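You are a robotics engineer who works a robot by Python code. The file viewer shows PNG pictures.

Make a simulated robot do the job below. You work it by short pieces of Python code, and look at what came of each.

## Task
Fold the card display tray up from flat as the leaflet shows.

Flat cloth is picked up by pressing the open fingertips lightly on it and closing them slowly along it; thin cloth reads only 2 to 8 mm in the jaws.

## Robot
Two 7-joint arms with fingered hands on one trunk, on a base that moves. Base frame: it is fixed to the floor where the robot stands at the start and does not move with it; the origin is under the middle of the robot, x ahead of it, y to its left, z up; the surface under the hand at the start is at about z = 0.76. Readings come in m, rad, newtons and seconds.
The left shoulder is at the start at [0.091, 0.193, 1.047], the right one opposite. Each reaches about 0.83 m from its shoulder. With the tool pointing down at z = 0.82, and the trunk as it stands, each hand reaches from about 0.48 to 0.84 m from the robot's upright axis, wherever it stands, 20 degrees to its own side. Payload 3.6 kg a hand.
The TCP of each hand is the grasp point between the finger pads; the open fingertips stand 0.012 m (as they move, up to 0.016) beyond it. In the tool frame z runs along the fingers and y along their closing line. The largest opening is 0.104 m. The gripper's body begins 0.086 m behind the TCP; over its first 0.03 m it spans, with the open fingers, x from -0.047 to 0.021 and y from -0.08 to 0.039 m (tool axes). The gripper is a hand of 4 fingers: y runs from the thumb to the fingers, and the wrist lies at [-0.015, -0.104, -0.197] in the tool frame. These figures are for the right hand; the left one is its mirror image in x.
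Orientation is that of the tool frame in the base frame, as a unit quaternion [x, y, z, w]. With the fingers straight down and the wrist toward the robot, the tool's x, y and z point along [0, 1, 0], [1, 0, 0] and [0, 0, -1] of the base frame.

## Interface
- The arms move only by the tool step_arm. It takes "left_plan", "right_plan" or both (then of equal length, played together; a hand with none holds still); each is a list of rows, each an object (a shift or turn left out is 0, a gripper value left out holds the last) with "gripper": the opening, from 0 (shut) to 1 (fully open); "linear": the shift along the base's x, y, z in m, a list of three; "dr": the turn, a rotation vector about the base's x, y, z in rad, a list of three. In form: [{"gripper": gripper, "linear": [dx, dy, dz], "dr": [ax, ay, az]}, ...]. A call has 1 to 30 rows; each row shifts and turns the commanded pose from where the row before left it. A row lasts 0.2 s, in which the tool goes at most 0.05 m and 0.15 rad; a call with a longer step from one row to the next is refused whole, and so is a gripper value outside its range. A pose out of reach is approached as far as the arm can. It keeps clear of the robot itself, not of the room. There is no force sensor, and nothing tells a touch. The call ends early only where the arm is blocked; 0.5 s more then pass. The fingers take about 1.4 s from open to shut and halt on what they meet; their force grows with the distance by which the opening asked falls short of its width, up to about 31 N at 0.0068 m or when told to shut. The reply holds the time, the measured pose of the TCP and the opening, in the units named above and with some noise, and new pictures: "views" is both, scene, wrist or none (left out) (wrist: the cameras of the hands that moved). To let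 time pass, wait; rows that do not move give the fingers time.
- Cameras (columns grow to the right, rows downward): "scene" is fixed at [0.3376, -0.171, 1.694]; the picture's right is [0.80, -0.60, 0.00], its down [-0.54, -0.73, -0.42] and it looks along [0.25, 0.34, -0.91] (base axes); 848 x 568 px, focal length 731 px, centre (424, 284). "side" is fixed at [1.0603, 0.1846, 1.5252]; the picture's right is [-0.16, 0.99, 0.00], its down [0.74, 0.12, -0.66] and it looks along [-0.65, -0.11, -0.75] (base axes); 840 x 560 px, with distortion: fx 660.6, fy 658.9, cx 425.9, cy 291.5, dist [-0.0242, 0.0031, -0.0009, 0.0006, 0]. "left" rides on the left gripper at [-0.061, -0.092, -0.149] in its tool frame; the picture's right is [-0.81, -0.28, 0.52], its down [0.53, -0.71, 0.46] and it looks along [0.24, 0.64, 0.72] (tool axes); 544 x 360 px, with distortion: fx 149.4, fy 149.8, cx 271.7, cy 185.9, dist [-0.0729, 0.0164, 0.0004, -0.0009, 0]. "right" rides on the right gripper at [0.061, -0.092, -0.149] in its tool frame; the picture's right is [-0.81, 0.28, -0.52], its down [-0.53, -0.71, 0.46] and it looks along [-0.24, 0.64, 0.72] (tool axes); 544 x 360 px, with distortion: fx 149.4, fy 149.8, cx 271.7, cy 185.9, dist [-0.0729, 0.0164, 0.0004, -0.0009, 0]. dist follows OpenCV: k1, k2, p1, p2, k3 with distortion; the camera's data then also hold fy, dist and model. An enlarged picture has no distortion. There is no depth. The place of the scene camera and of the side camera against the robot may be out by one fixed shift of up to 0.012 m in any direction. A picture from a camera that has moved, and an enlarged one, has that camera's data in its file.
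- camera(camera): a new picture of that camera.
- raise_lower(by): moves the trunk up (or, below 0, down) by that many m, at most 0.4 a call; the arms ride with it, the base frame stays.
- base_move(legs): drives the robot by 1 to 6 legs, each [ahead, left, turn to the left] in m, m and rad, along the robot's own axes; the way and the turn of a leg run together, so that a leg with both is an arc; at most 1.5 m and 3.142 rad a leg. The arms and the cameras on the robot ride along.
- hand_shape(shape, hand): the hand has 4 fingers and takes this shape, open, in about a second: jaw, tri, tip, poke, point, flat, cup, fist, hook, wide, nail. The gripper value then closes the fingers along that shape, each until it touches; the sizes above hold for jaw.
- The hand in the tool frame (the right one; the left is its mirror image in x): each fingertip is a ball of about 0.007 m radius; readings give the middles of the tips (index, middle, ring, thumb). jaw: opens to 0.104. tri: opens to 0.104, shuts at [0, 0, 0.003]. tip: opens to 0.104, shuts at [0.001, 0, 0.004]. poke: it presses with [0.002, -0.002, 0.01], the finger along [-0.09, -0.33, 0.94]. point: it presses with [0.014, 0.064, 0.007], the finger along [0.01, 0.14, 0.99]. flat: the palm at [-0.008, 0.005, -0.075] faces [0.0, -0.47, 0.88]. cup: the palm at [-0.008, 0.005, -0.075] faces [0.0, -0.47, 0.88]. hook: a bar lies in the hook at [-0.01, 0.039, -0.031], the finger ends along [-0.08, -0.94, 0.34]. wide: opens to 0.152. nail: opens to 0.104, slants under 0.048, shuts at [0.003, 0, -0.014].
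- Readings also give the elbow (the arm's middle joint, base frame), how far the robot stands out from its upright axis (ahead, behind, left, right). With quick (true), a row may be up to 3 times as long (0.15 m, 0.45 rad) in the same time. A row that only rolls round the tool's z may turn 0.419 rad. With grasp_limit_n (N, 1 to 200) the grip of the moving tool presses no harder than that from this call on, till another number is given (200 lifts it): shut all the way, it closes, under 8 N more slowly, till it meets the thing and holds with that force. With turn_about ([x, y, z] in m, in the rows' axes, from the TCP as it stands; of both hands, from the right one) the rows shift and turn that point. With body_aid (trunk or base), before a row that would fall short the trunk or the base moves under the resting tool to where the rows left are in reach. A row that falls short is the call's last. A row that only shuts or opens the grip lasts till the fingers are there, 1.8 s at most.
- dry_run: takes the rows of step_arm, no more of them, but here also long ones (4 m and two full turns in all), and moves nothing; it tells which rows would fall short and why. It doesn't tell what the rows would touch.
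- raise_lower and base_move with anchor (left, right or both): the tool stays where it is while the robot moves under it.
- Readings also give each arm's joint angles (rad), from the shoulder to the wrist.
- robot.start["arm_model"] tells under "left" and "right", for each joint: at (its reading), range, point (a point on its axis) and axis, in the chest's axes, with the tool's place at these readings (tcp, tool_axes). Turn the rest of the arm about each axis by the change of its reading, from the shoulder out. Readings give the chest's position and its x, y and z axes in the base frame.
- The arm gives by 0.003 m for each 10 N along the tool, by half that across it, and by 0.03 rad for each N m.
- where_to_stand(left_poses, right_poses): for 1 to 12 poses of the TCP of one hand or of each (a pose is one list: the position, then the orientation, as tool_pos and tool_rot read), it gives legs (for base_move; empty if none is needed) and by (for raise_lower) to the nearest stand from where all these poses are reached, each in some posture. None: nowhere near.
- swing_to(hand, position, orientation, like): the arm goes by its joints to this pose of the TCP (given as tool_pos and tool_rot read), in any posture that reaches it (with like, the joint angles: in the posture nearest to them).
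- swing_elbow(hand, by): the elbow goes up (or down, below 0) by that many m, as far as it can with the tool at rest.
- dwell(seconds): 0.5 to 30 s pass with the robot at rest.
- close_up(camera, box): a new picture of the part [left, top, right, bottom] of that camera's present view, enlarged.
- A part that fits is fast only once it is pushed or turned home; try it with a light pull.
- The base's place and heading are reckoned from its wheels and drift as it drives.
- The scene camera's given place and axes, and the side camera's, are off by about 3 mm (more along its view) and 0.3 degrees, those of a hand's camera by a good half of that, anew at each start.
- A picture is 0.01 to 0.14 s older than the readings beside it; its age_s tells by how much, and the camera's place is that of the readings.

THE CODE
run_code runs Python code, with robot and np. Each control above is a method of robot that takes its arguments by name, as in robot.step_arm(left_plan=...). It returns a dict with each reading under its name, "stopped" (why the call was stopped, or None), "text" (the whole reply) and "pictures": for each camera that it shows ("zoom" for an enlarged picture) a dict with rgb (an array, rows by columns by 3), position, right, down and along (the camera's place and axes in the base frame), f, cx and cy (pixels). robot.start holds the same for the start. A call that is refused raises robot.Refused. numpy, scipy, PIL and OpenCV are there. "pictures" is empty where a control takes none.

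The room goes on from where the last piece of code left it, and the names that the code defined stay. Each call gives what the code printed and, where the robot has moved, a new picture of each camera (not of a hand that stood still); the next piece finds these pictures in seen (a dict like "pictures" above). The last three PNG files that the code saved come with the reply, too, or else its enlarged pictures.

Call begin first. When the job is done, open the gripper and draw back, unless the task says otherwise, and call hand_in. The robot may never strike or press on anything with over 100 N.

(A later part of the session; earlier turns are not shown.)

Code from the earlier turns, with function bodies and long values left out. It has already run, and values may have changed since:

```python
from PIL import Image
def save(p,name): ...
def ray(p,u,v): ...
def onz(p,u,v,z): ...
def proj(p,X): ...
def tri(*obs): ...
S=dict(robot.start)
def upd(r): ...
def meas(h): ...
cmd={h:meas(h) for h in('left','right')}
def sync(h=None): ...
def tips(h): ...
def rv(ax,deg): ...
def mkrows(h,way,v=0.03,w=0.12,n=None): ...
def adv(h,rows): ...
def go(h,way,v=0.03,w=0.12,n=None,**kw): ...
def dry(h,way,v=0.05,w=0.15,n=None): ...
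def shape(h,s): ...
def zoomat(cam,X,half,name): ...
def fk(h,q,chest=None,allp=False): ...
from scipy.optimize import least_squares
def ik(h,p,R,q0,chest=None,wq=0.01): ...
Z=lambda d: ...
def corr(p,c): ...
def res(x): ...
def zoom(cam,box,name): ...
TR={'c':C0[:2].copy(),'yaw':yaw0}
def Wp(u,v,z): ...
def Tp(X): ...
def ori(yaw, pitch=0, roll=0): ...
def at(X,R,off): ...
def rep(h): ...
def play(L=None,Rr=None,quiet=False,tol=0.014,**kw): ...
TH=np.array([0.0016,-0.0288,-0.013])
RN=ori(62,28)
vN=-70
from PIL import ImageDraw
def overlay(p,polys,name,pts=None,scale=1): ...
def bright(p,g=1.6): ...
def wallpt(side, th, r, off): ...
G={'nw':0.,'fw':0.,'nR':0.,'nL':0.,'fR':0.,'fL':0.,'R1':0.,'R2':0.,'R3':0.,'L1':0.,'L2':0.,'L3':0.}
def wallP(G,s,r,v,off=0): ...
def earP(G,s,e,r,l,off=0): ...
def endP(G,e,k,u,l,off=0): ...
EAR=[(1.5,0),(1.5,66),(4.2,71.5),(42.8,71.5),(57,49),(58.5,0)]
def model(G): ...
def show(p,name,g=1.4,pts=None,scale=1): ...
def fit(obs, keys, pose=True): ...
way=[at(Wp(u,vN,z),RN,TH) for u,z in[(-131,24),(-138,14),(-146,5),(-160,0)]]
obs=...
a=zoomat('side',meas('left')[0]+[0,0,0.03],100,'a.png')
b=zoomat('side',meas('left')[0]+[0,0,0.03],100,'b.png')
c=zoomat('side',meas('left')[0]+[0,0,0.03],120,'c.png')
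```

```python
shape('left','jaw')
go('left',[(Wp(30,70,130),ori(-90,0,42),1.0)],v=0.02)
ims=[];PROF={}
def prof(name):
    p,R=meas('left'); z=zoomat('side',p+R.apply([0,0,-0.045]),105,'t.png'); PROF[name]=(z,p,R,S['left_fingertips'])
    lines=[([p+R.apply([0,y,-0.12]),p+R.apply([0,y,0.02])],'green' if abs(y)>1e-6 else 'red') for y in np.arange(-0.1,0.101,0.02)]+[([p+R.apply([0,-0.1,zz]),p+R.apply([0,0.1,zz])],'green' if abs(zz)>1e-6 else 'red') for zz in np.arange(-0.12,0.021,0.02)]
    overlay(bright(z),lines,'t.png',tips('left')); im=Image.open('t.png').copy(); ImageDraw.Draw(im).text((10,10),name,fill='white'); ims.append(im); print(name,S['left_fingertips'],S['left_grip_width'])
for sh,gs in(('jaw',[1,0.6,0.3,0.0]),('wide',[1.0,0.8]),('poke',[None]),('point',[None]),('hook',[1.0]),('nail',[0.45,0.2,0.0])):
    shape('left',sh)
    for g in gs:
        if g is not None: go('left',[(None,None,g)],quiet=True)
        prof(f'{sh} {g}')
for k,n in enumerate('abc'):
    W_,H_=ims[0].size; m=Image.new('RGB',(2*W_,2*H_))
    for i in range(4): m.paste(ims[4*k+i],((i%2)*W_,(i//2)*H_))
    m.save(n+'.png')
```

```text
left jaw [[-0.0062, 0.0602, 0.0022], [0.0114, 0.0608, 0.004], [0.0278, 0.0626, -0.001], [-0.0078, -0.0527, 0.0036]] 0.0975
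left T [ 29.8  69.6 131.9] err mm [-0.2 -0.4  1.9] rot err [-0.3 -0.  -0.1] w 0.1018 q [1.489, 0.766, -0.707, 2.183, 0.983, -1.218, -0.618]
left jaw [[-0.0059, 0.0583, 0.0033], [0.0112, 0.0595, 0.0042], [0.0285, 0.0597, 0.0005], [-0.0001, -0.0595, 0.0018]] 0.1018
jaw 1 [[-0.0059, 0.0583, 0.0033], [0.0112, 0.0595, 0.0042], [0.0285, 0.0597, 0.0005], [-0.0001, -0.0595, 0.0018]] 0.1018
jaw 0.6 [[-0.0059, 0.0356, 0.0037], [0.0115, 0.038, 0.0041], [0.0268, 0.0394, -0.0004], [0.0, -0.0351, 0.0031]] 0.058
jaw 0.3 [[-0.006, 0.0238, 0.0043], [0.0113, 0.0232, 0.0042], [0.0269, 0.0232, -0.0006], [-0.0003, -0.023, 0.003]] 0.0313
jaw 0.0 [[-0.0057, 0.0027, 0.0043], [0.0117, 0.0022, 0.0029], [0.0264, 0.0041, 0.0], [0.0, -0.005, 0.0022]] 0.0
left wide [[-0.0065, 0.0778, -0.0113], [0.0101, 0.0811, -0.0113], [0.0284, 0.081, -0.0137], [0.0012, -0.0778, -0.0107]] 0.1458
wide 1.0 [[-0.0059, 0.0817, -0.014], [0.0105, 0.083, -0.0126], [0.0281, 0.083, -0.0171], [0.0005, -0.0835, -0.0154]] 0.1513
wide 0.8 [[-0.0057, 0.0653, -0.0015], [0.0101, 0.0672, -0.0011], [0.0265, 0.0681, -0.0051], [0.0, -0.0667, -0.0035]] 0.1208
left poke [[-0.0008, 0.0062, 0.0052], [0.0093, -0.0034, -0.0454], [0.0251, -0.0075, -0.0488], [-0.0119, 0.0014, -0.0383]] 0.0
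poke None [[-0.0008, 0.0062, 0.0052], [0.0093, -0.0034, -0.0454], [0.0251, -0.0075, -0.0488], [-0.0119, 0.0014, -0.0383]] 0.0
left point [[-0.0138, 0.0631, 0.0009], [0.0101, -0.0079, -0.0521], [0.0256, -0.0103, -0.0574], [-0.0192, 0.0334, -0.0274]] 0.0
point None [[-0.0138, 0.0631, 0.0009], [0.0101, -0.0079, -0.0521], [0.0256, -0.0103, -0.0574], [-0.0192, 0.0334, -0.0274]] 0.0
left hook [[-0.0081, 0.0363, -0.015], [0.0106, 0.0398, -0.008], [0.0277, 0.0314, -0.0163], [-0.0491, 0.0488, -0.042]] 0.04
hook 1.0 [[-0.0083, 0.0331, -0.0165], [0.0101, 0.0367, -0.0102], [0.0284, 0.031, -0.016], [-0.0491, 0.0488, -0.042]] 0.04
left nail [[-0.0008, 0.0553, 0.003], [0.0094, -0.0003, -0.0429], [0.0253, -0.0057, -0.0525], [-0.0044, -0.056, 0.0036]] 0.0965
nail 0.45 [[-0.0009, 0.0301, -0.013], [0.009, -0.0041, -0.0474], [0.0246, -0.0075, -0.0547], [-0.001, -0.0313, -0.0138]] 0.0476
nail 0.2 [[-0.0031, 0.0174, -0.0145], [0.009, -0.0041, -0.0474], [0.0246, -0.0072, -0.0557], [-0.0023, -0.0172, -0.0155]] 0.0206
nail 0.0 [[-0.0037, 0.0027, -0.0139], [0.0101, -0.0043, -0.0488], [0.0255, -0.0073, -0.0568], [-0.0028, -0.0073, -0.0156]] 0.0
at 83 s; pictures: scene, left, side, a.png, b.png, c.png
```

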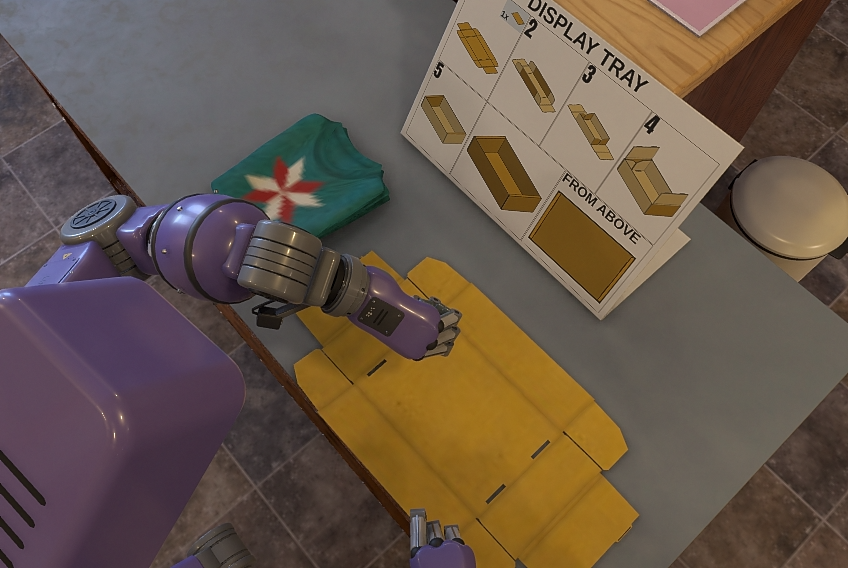

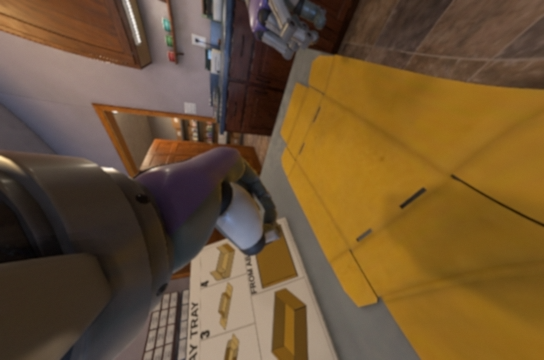

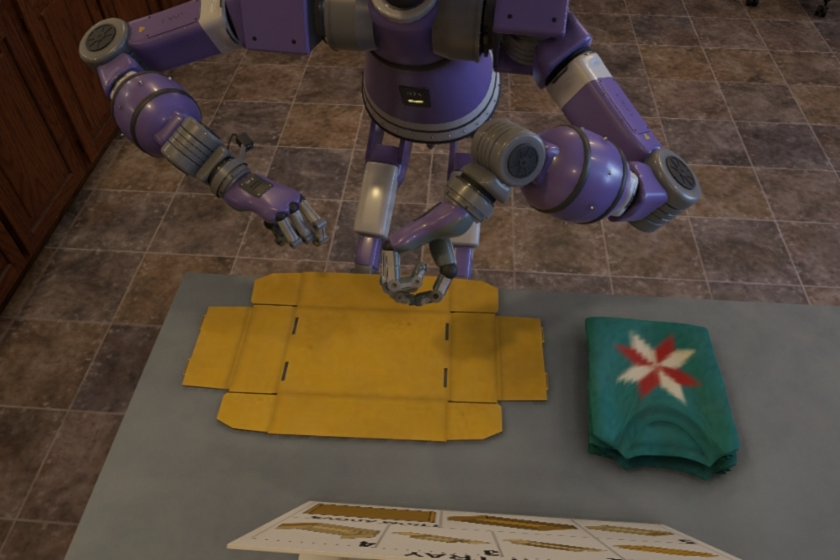

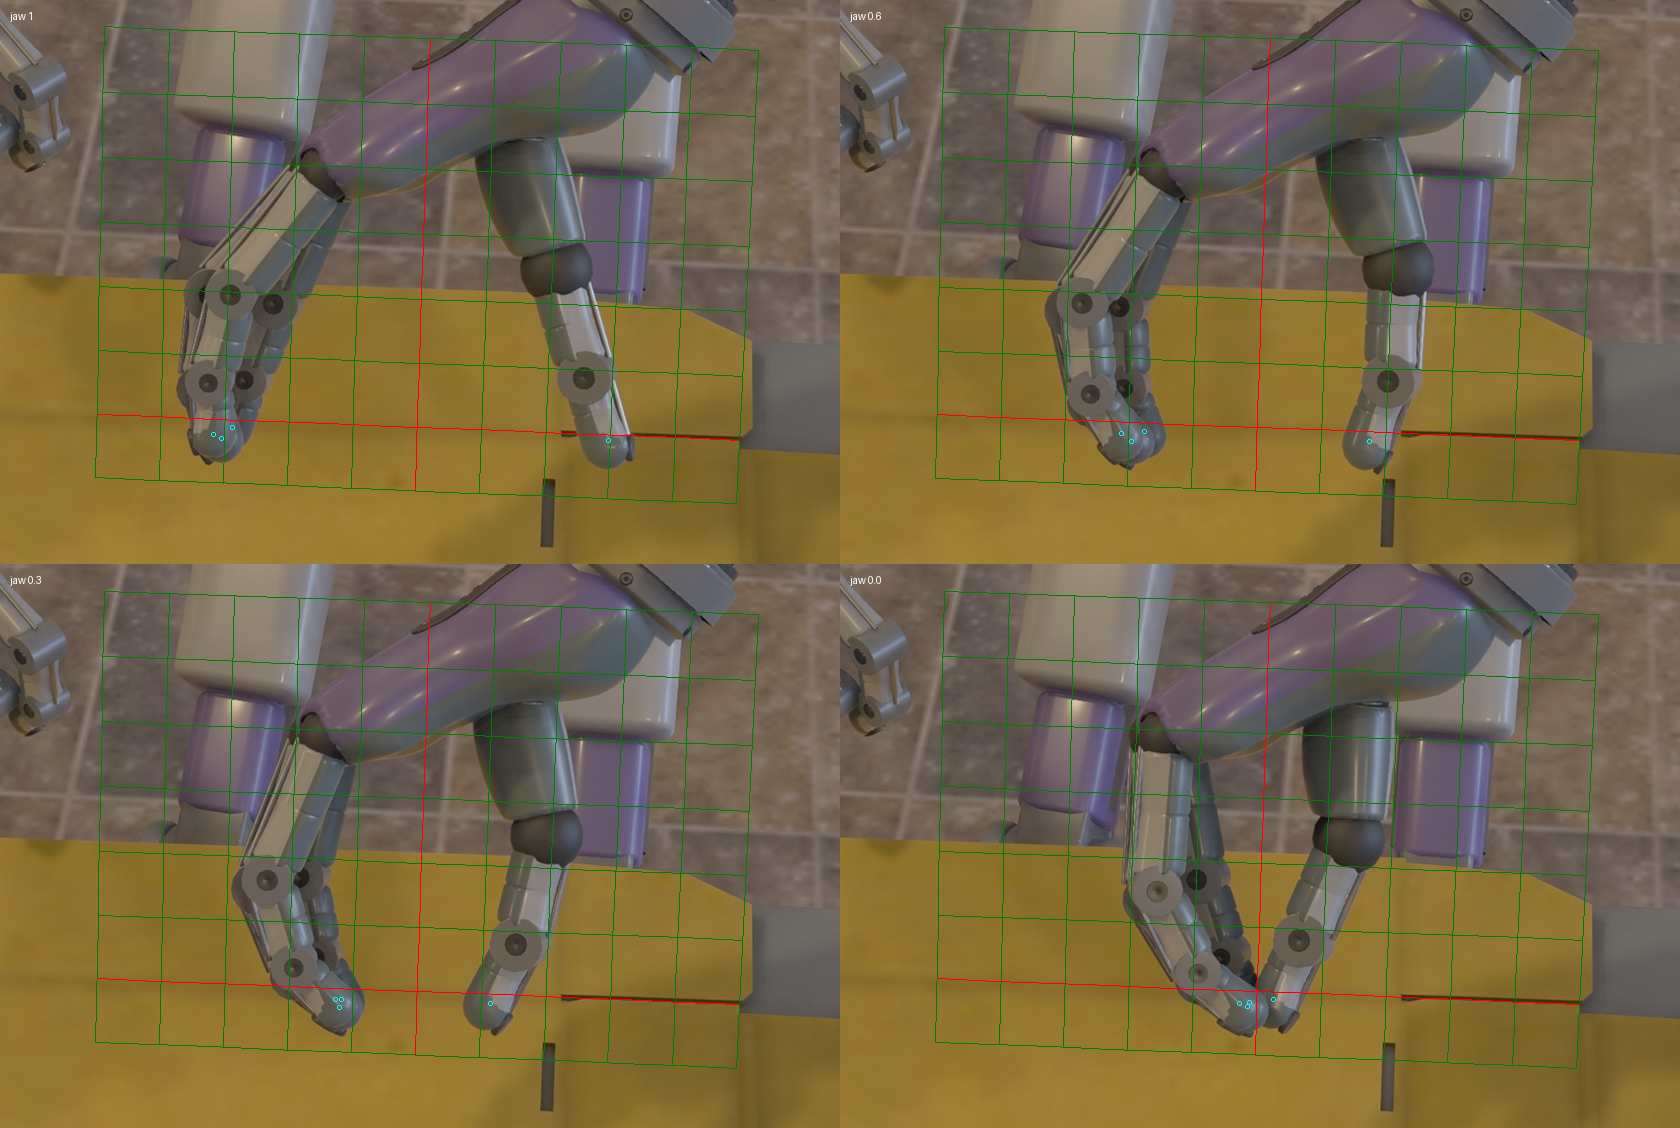

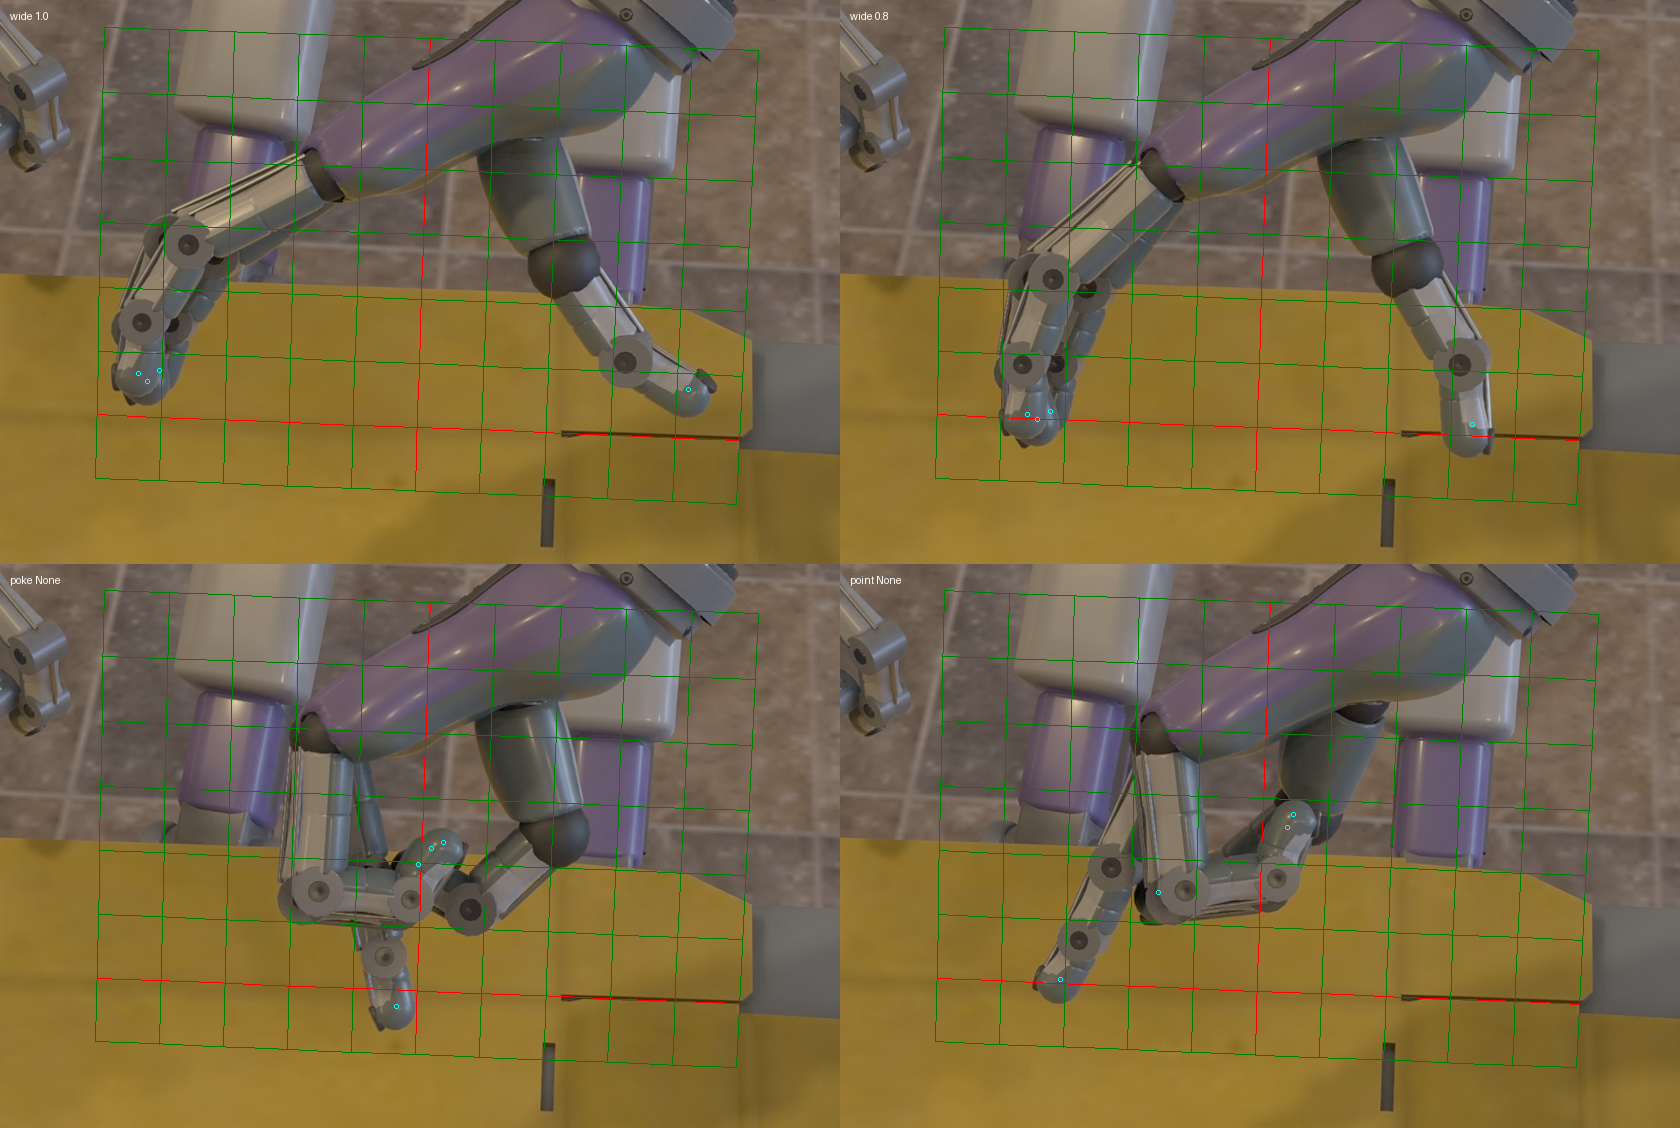

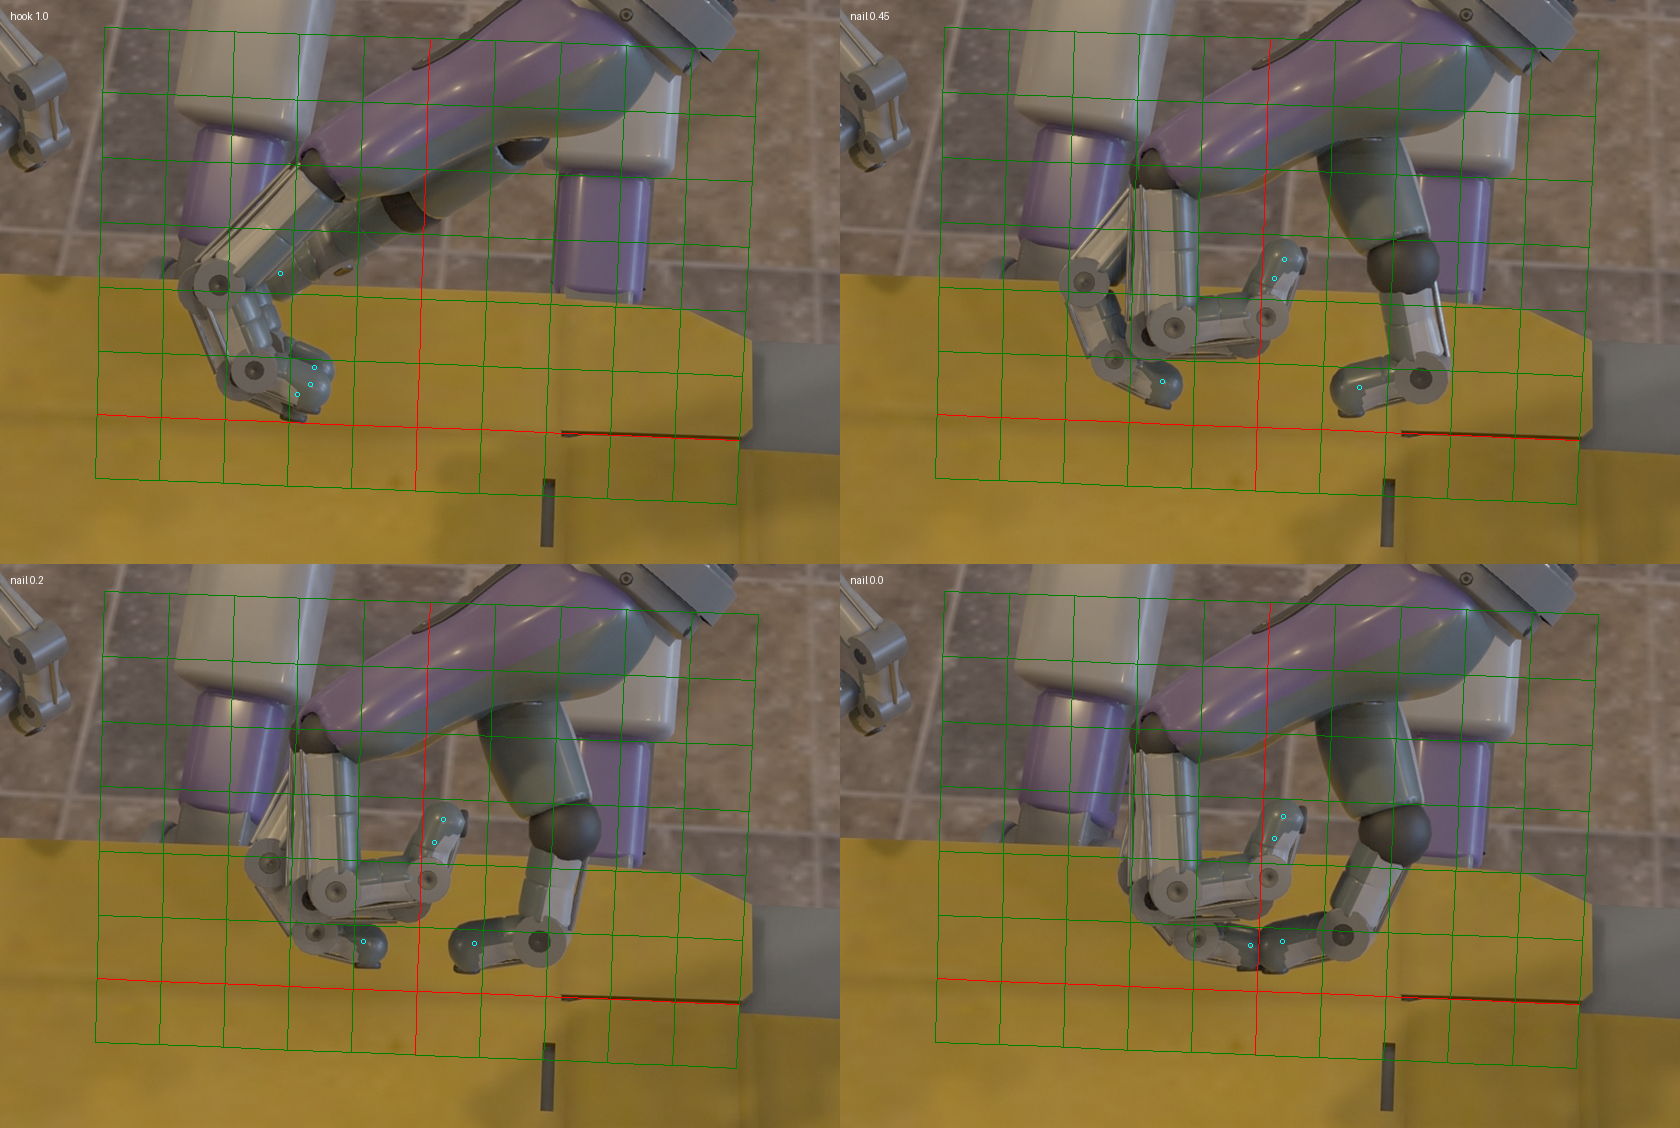

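```python
shape('left','wide')
HL=ori(-90,0,0)
go('left',[(Wp(-5,20,80),HL,1.0)],v=0.02); go('left',[(Wp(-5,20,5),HL)],v=0.015)
for z in(-2,-6,-10,-13):
    go('left',[(Wp(-5,20,z),HL)],v=0.004,quiet=True); upd(robot.dwell(seconds=0.5)); rep('left'); print(z,Tp(tips('left')).tolist())
vN=-65
def nearway(ths,r=53):
    way=[]
    for th in ths:
        u,z=wallpt(-1,th,r,9); k=np.clip((th-40)/60,0,1)
        way.append(at(Wp(u,vN,z),ori(62+3*k,28+7*k,18*k),TH))
    return way
pre=[at(Wp(-160,vN,15),RN,TH),at(Wp(-150,vN,3),RN,TH),at(Wp(-140,vN,4),RN,TH),at(Wp(-136,vN,10),RN,TH)]
print(dry('right',pre+nearway(range(25,126,10)),n=1))
```

```text
left wide [[-0.0058, 0.0801, -0.0125], [0.0119, 0.0796, -0.0112], [0.0282, 0.076, -0.0114], [0.0007, -0.081, -0.0126]] 0.148
left T [-5.3 20.3 82.3] err mm [-0.3  0.3  2.3] rot err [ 0.  -0.   0.1] w 0.1522 q [1.621, 0.499, -0.773, 1.716, 1.419, -1.517, -0.494]
left T [-5.6 18.1  5.5] err mm [-0.6 -1.9  0.5] rot err [ 0.  -0.1  0.1] w 0.1522 q [1.485, 0.506, -0.815, 1.679, 1.337, -1.398, -0.6]
left T [-6.  20.5 -0.9] err mm [-1.   0.5  1.1] rot err [ 0.  -0.1  0.1] w 0.1522 q [1.471, 0.51, -0.817, 1.677, 1.33, -1.386, -0.609]
-2 [[-11.4, -62.8, 13.9], [5.5, -61.5, 11.2], [21.4, -62.5, 16.1], [-6.2, 104.3, 14.7]]
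left T [-5.2 19.6 -4.5] err mm [-0.2 -0.4  1.5] rot err [ 0.  -0.1  0.1] w 0.1522 q [1.466, 0.506, -0.82, 1.67, 1.325, -1.381, -0.616]
-6 [[-10.6, -63.7, 10.3], [6.3, -62.4, 7.6], [22.2, -63.4, 12.5], [-5.4, 103.4, 11.1]]
left T [-4.9 17.9 -6.5] err mm [ 0.1 -2.1  3.5] rot err [-0.7 -0.4  0. ] w 0.1522 q [1.457, 0.506, -0.817, 1.67, 1.325, -1.367, -0.625]
-10 [[-10.6, -65.2, 9.3], [6.3, -66.8, 8.2], [22.2, -64.8, 11.6], [-5.4, 102.4, 8.5]]
left T [-5.4 18.  -6.8] err mm [-0.4 -2.   6.2] rot err [-0.8 -0.5  0.1] w 0.1522 q [1.456, 0.508, -0.817, 1.672, 1.325, -1.365, -0.627]
-13 [[-11.0, -65.1, 9.2], [6.0, -66.7, 8.1], [21.8, -64.7, 11.5], [-6.0, 102.5, 8.0]]
every row is in reach
right fingertips at the last pose, as now bent (base frame): [[0.509, -0.014, 0.842], [0.506, -0.061, 0.848], [0.52, -0.073, 0.847], [0.485, -0.056, 0.812]]
at 92 s; pictures: scene, left, side
```

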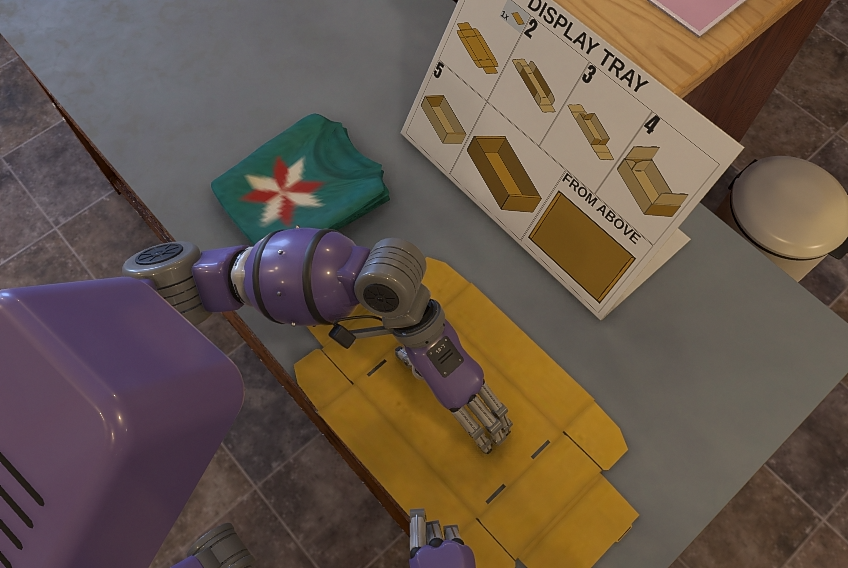

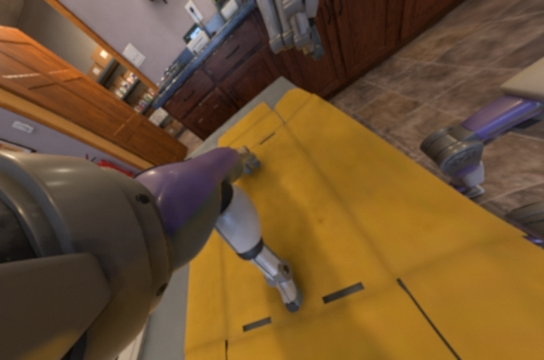

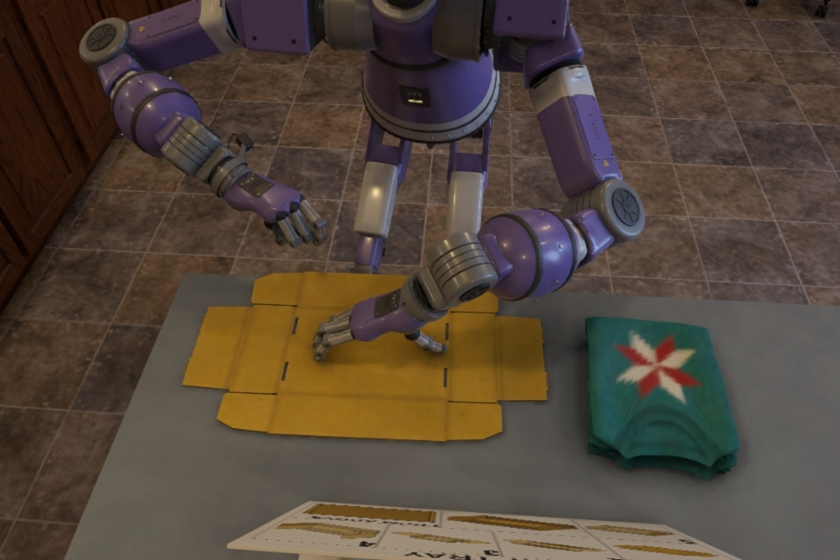

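```python
def nearway(ths,r=53):
    way=[]
    for th in ths:
        u,z=wallpt(-1,th,r+4*np.clip((45-th)/15,0,1),9); k=np.clip((th-40)/60,0,1)
        way.append(at(Wp(u,vN,z),ori(62+6*k,20+12*k,-15*k),TH))
    return way
RN=ori(62,22)
pre=[at(Wp(-163,vN,25),RN,TH),at(Wp(-160,vN,5),RN,TH),at(Wp(-148,vN,4),RN,TH),at(Wp(-144,vN,9),RN,TH),at(Wp(-139,vN,15),RN,TH)]
print(dry('right',pre+nearway(range(30,126,10)),n=1))
go('right',pre[:2],v=0.012); go('right',pre[2:],v=0.004)
for ths in([30,35,40,45,50],[55,60,65,70],[75,80,85,90]):
    go('right',nearway(ths),v=0.005); rep('left')
a=zoom('side',[170,230,390,450],'a.png'); b=zoom('scene',[280,240,560,500],'b.png'); show(a,'a.png')
```

```text
every row is in reach
right fingertips at the last pose, as now bent (base frame): [[0.486, -0.007, 0.843], [0.48, -0.052, 0.856], [0.492, -0.062, 0.865], [0.48, -0.056, 0.815]]
right T [-141.4  -38.1    4.9] err mm [ 2.3 -0.2  1.2] rot err [0.1 0.3 0.2] w 0.0422 q [0.988, 0.965, -0.752, 2.335, 1.162, -0.735, -0.225]
right T [-120.8  -37.9   14.4] err mm [ 2.  -0.   0.7] rot err [ 0.4  0.3 -0.1] w 0.0418 q [1.052, 0.927, -0.75, 2.283, 1.211, -0.771, -0.243]
right T [-102.1  -37.2   35.3] err mm [1.1 0.5 0.7] rot err [-0.2  0.2 -0.2] w 0.0424 q [1.14, 0.892, -0.744, 2.262, 1.227, -0.838, -0.244]
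left T [-4.7 19.2 -6.7] err mm [ 0.3 -0.8  6.3] rot err [-0.8 -0.7  0.5] w 0.152 q [1.454, 0.508, -0.815, 1.672, 1.321, -1.36, -0.623]
right T [-89.3 -37.3  48.8] err mm [ 0.6 -0.3 -0.1] rot err [0.1 0.2 0. ] w 0.0421 q [1.141, 0.899, -0.726, 2.244, 1.292, -0.766, -0.391]
left T [-4.5 16.6 -5.8] err mm [ 0.5 -3.4  7.2] rot err [-1.  -0.6  0.6] w 0.152 q [1.454, 0.508, -0.813, 1.672, 1.323, -1.358, -0.623]
right T [-73.9 -38.1  57.1] err mm [-0.  -1.7 -0.3] rot err [-0.2  0.2 -0.2] w 0.0421 q [1.143, 0.89, -0.719, 2.197, 1.374, -0.702, -0.572]
left T [-4.6 19.3 -6.3] err mm [ 0.4 -0.7  6.7] rot err [-1.1 -0.6  0.6] w 0.1515 q [1.452, 0.51, -0.813, 1.672, 1.323, -1.356, -0.623]
at 100 s; pictures: scene, right, side, b.png, a.png
```

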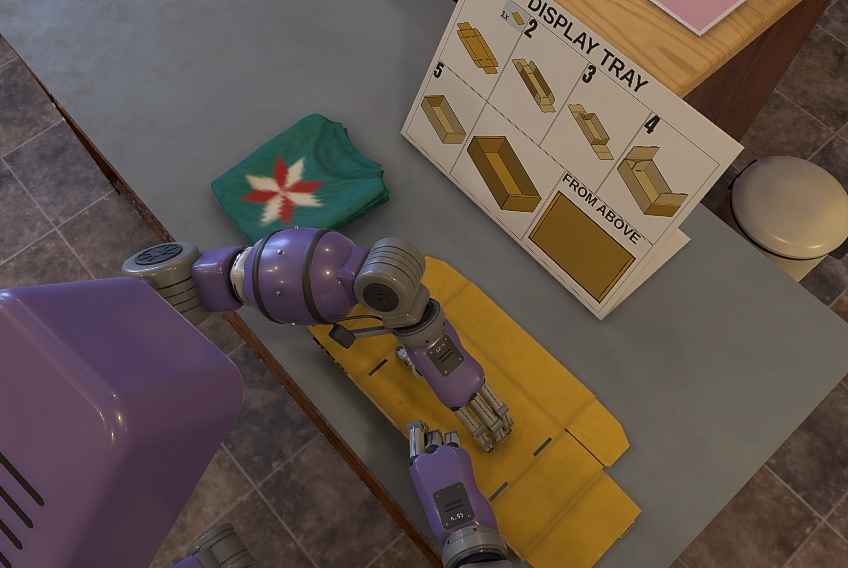

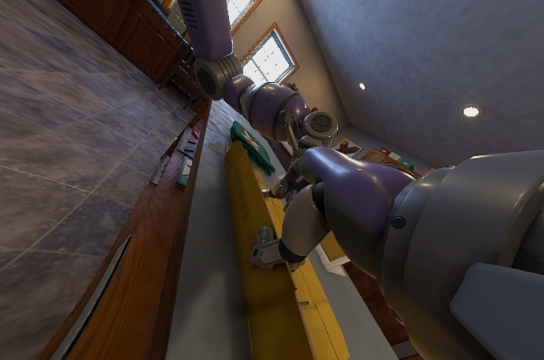

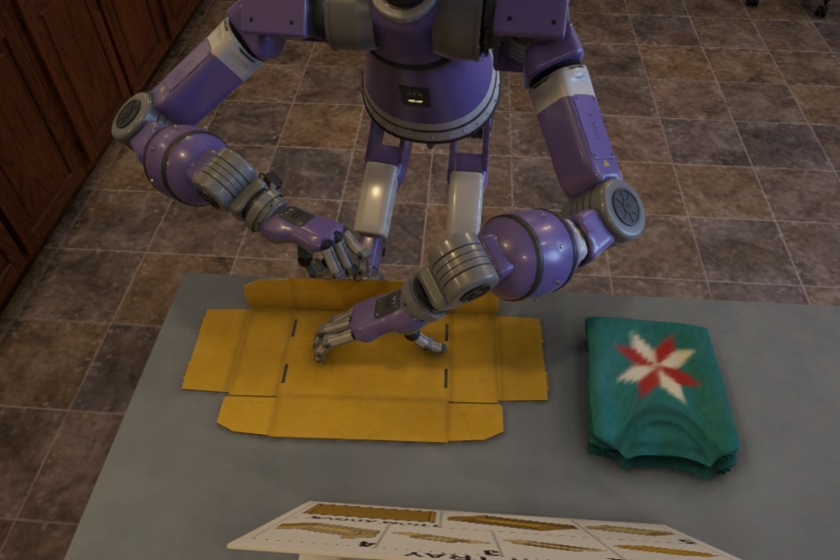

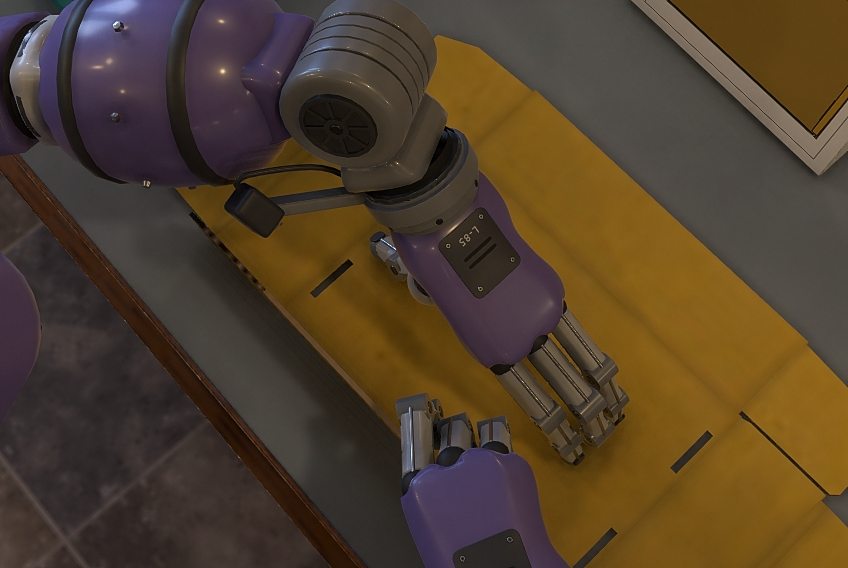

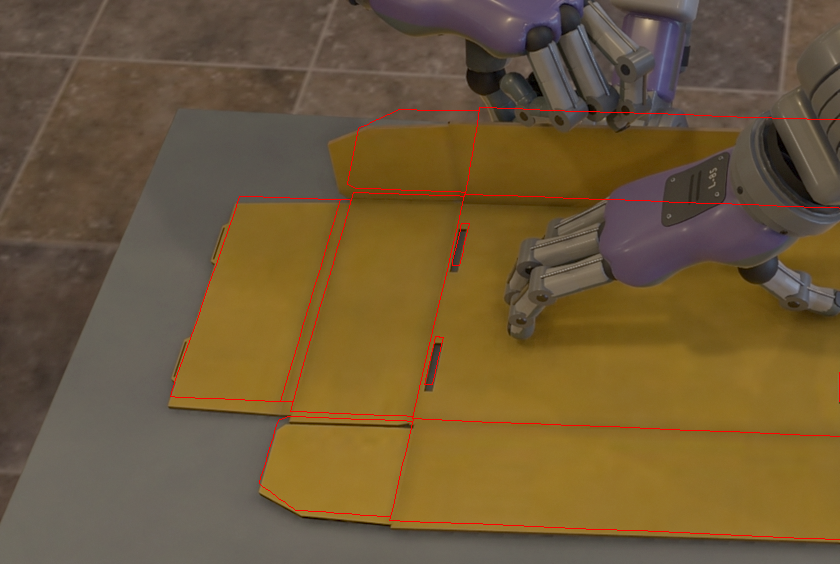

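```python
obs=[(a,(169,406),(70.5,-248.5,2)),(a,(236,204),(-70.5,-248.5,2)),(a,(465,231),(-56.2,-109.5,2)),(a,(425,390),(56.2,-113.8,2)),(b,(310,292),(-56.2,113.8,2)),(b,(536,89),lambda G:wallP(G,1,60.5,115.5)),(a,(391,526),lambda G:wallP(G,1,60.5,-115.5)),
(a,(448,123),lambda G:wallP(G,-1,60.5,-115.5)),(a,(329,143),lambda G:earP(G,-1,-1,42.8,71.5))]
G['nw']=80; fit(obs,['nw'])
go('left',[(cmd['left'][0]+[0,0,-0.002],None)],quiet=True)
go('right',nearway([90,95,100,105,110,115,119],r=51),v=0.005); rep('left'); upd(robot.dwell(seconds=1))
a=zoom('side',[170,230,390,450],'a.png')
go('right',nearway([105,90,75,65],r=53),v=0.008); upd(robot.dwell(seconds=2))
b=zoom('side',[170,230,390,450],'b.png'); c=zoom('scene',[280,240,560,500],'c.png')
```

```text
c [0.5325 0.0162] yaw 7.09 {'nw': 84.3} res mm [0.5 0.4 1.6 0.8 0.3 0.7 1.  0.3 0.2]
right T [-48.5 -36.   54.8] err mm [0.5 0.2 0.3] rot err [-0.1  0.3 -0.2] w 0.0425 q [1.178, 0.834, -0.723, 2.077, 1.501, -0.698, -0.773]
left T [-7.5 17.9 -6.7] err mm [ 0.3 -2.   8.3] rot err [-1.2 -0.8  0.5] w 0.1519 q [1.45, 0.51, -0.812, 1.67, 1.325, -1.354, -0.628]
right T [-91.5 -38.1  47.1] err mm [ 2.1 -0.9  1.3] rot err [-0.1  0.1 -0.2] w 0.0421 q [1.155, 0.895, -0.733, 2.231, 1.304, -0.787, -0.384]
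at 108 s; pictures: scene, right, side, a.png, b.png, c.png
```

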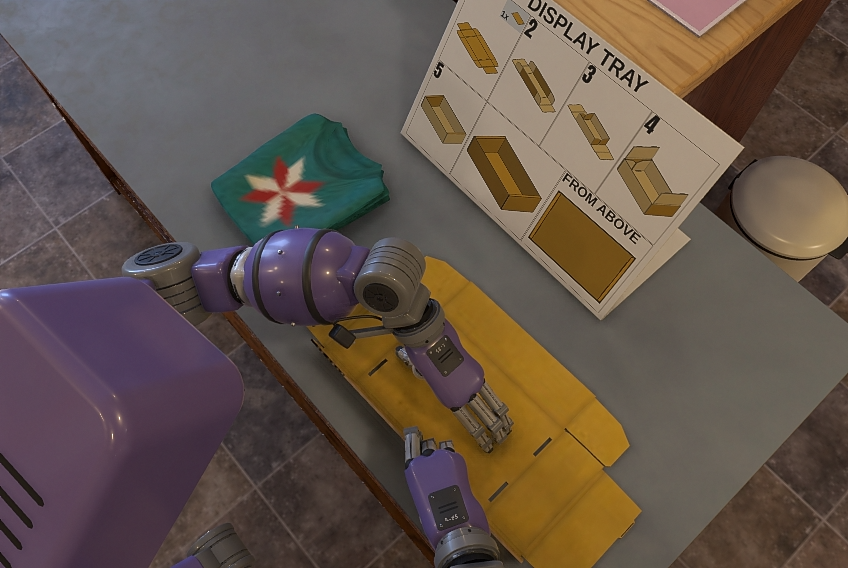

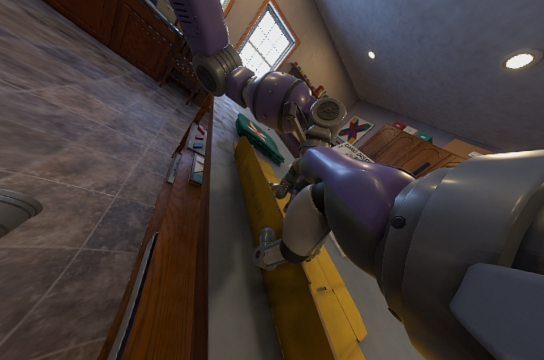

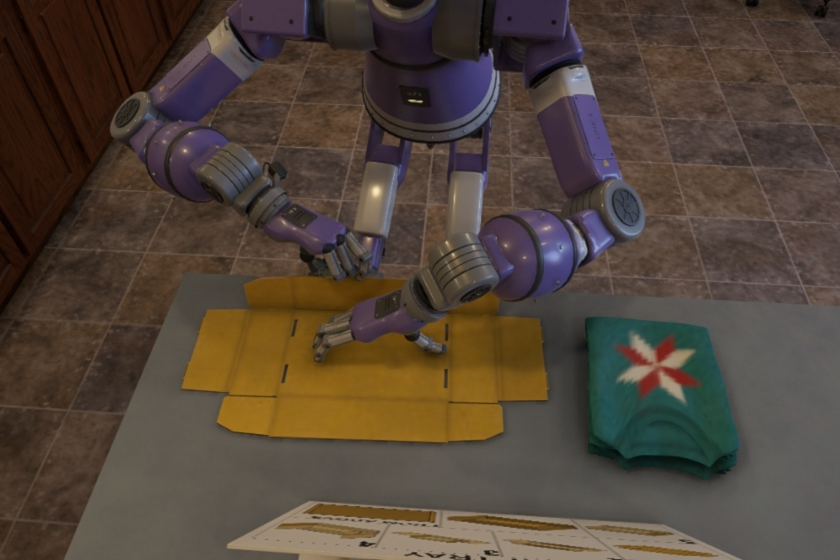

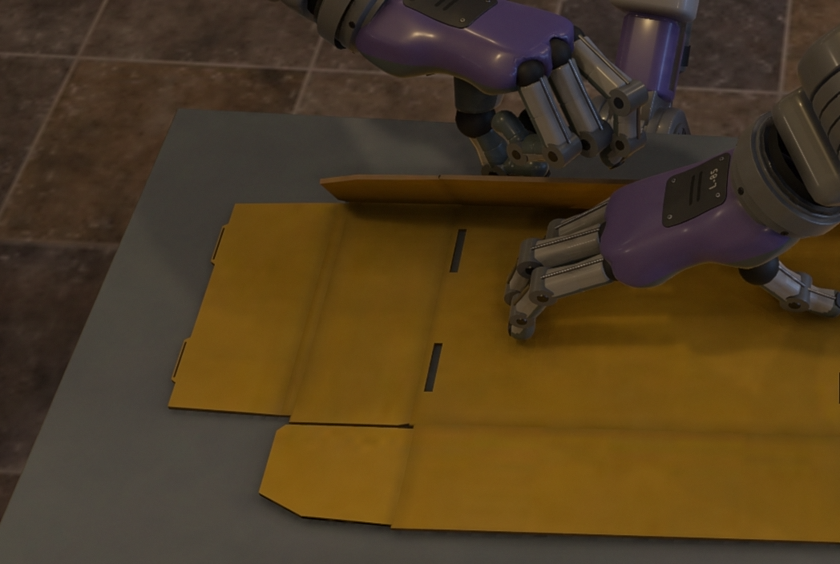

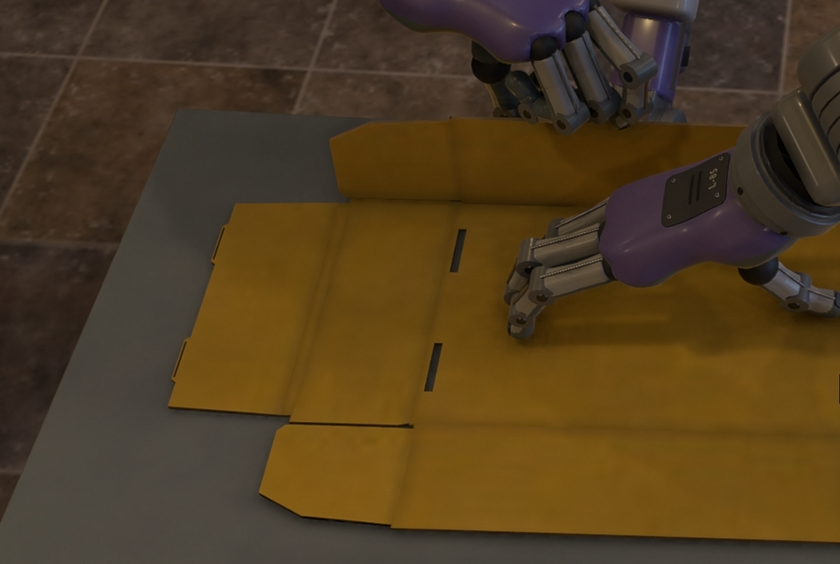

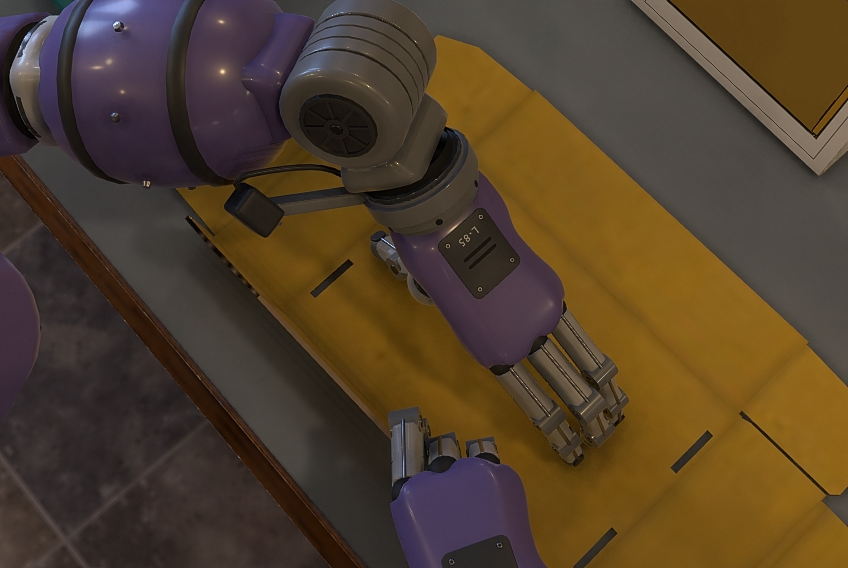

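```python
fit([(a,(439,177),lambda G:wallP(G,-1,60.5,-115.5)),(a,(320,183),lambda G:earP(G,-1,-1,42.8,71.5))],['nw'],pose=False)
fit([(b,(450,118),lambda G:wallP(G,-1,60.5,-115.5)),(b,(330,139),lambda G:earP(G,-1,-1,42.8,71.5)),(c,(259,295),lambda G:wallP(G,-1,60.5,115.5))],['nw'],pose=False)
print(Tp(tips('right')))
upd(robot.dwell(seconds=15))
b=zoom('side',[170,230,390,450],'b.png'); show(b,'b.png')
```

```text
c [0.5325 0.0162] yaw 7.09 {'nw': 118.7} res mm [0.8 1.1]
c [0.5325 0.0162] yaw 7.09 {'nw': 79.9} res mm [0.1 0.2 0.6]
[[ -86.4  -18.9   71.5]
 [ -97.6  -61.    87.8]
 [ -86.2  -73.1   96.4]
 [-107.6  -66.7   48.8]]
at 123 s; pictures: scene, side, b.png
```

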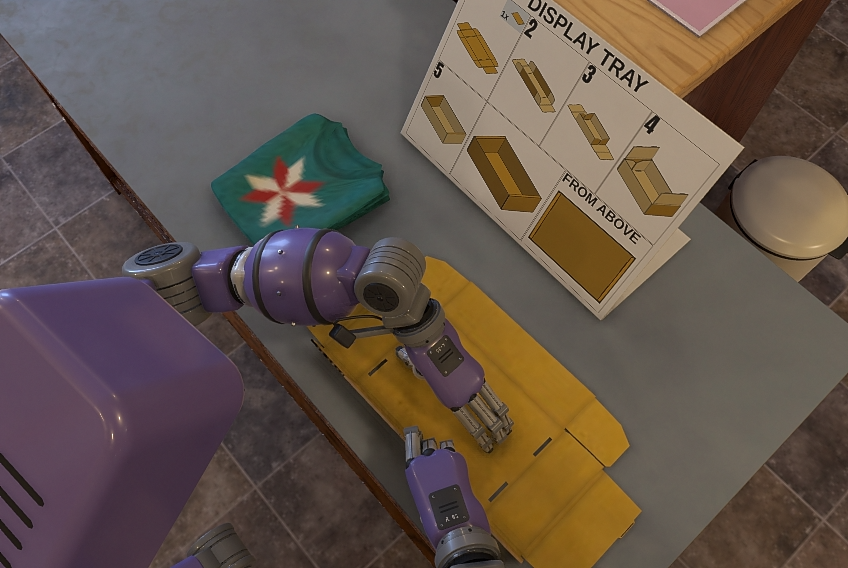

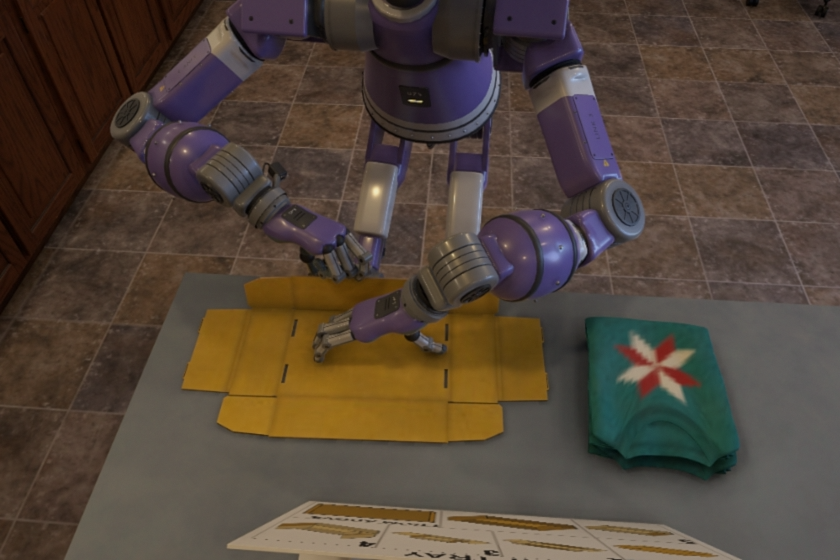

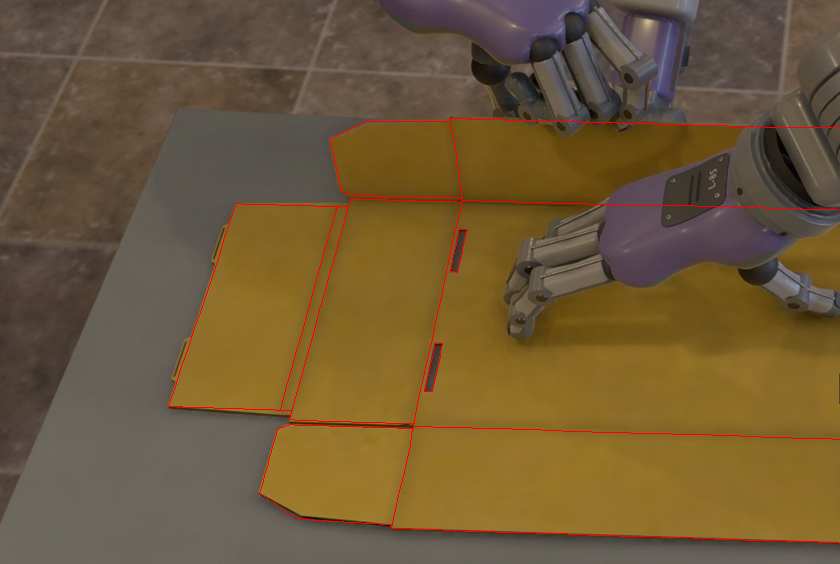

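```python
go('right',nearway([80,95,110,118,122,126,130],r=51),v=0.006); rep('left'); upd(robot.dwell(seconds=1))
a=zoom('side',[170,230,390,450],'a.png')
go('right',nearway([115,100,85,72],r=53),v=0.008); upd(robot.dwell(seconds=1))
b=zoom('side',[170,230,390,450],'b.png'); G['nw']=89; show(b,'b.png')
```

```text
right T [-38.9 -37.5  52. ] err mm [ 1.1 -1.3  1.6] rot err [-0.1  0.1 -0.4] w 0.0426 q [1.189, 0.813, -0.724, 2.035, 1.517, -0.707, -0.806]
left T [-7.5 17.6 -6.3] err mm [ 0.4 -2.3  8.7] rot err [-1.2 -0.9  0.4] w 0.1512 q [1.449, 0.508, -0.812, 1.669, 1.326, -1.353, -0.634]
right T [-85.5 -36.6  50.6] err mm [2.9 0.3 0.6] rot err [0.1 0.2 0. ] w 0.0422 q [1.175, 0.899, -0.745, 2.213, 1.342, -0.754, -0.443]
at 131 s; pictures: scene, right, side, a.png, b.png
```

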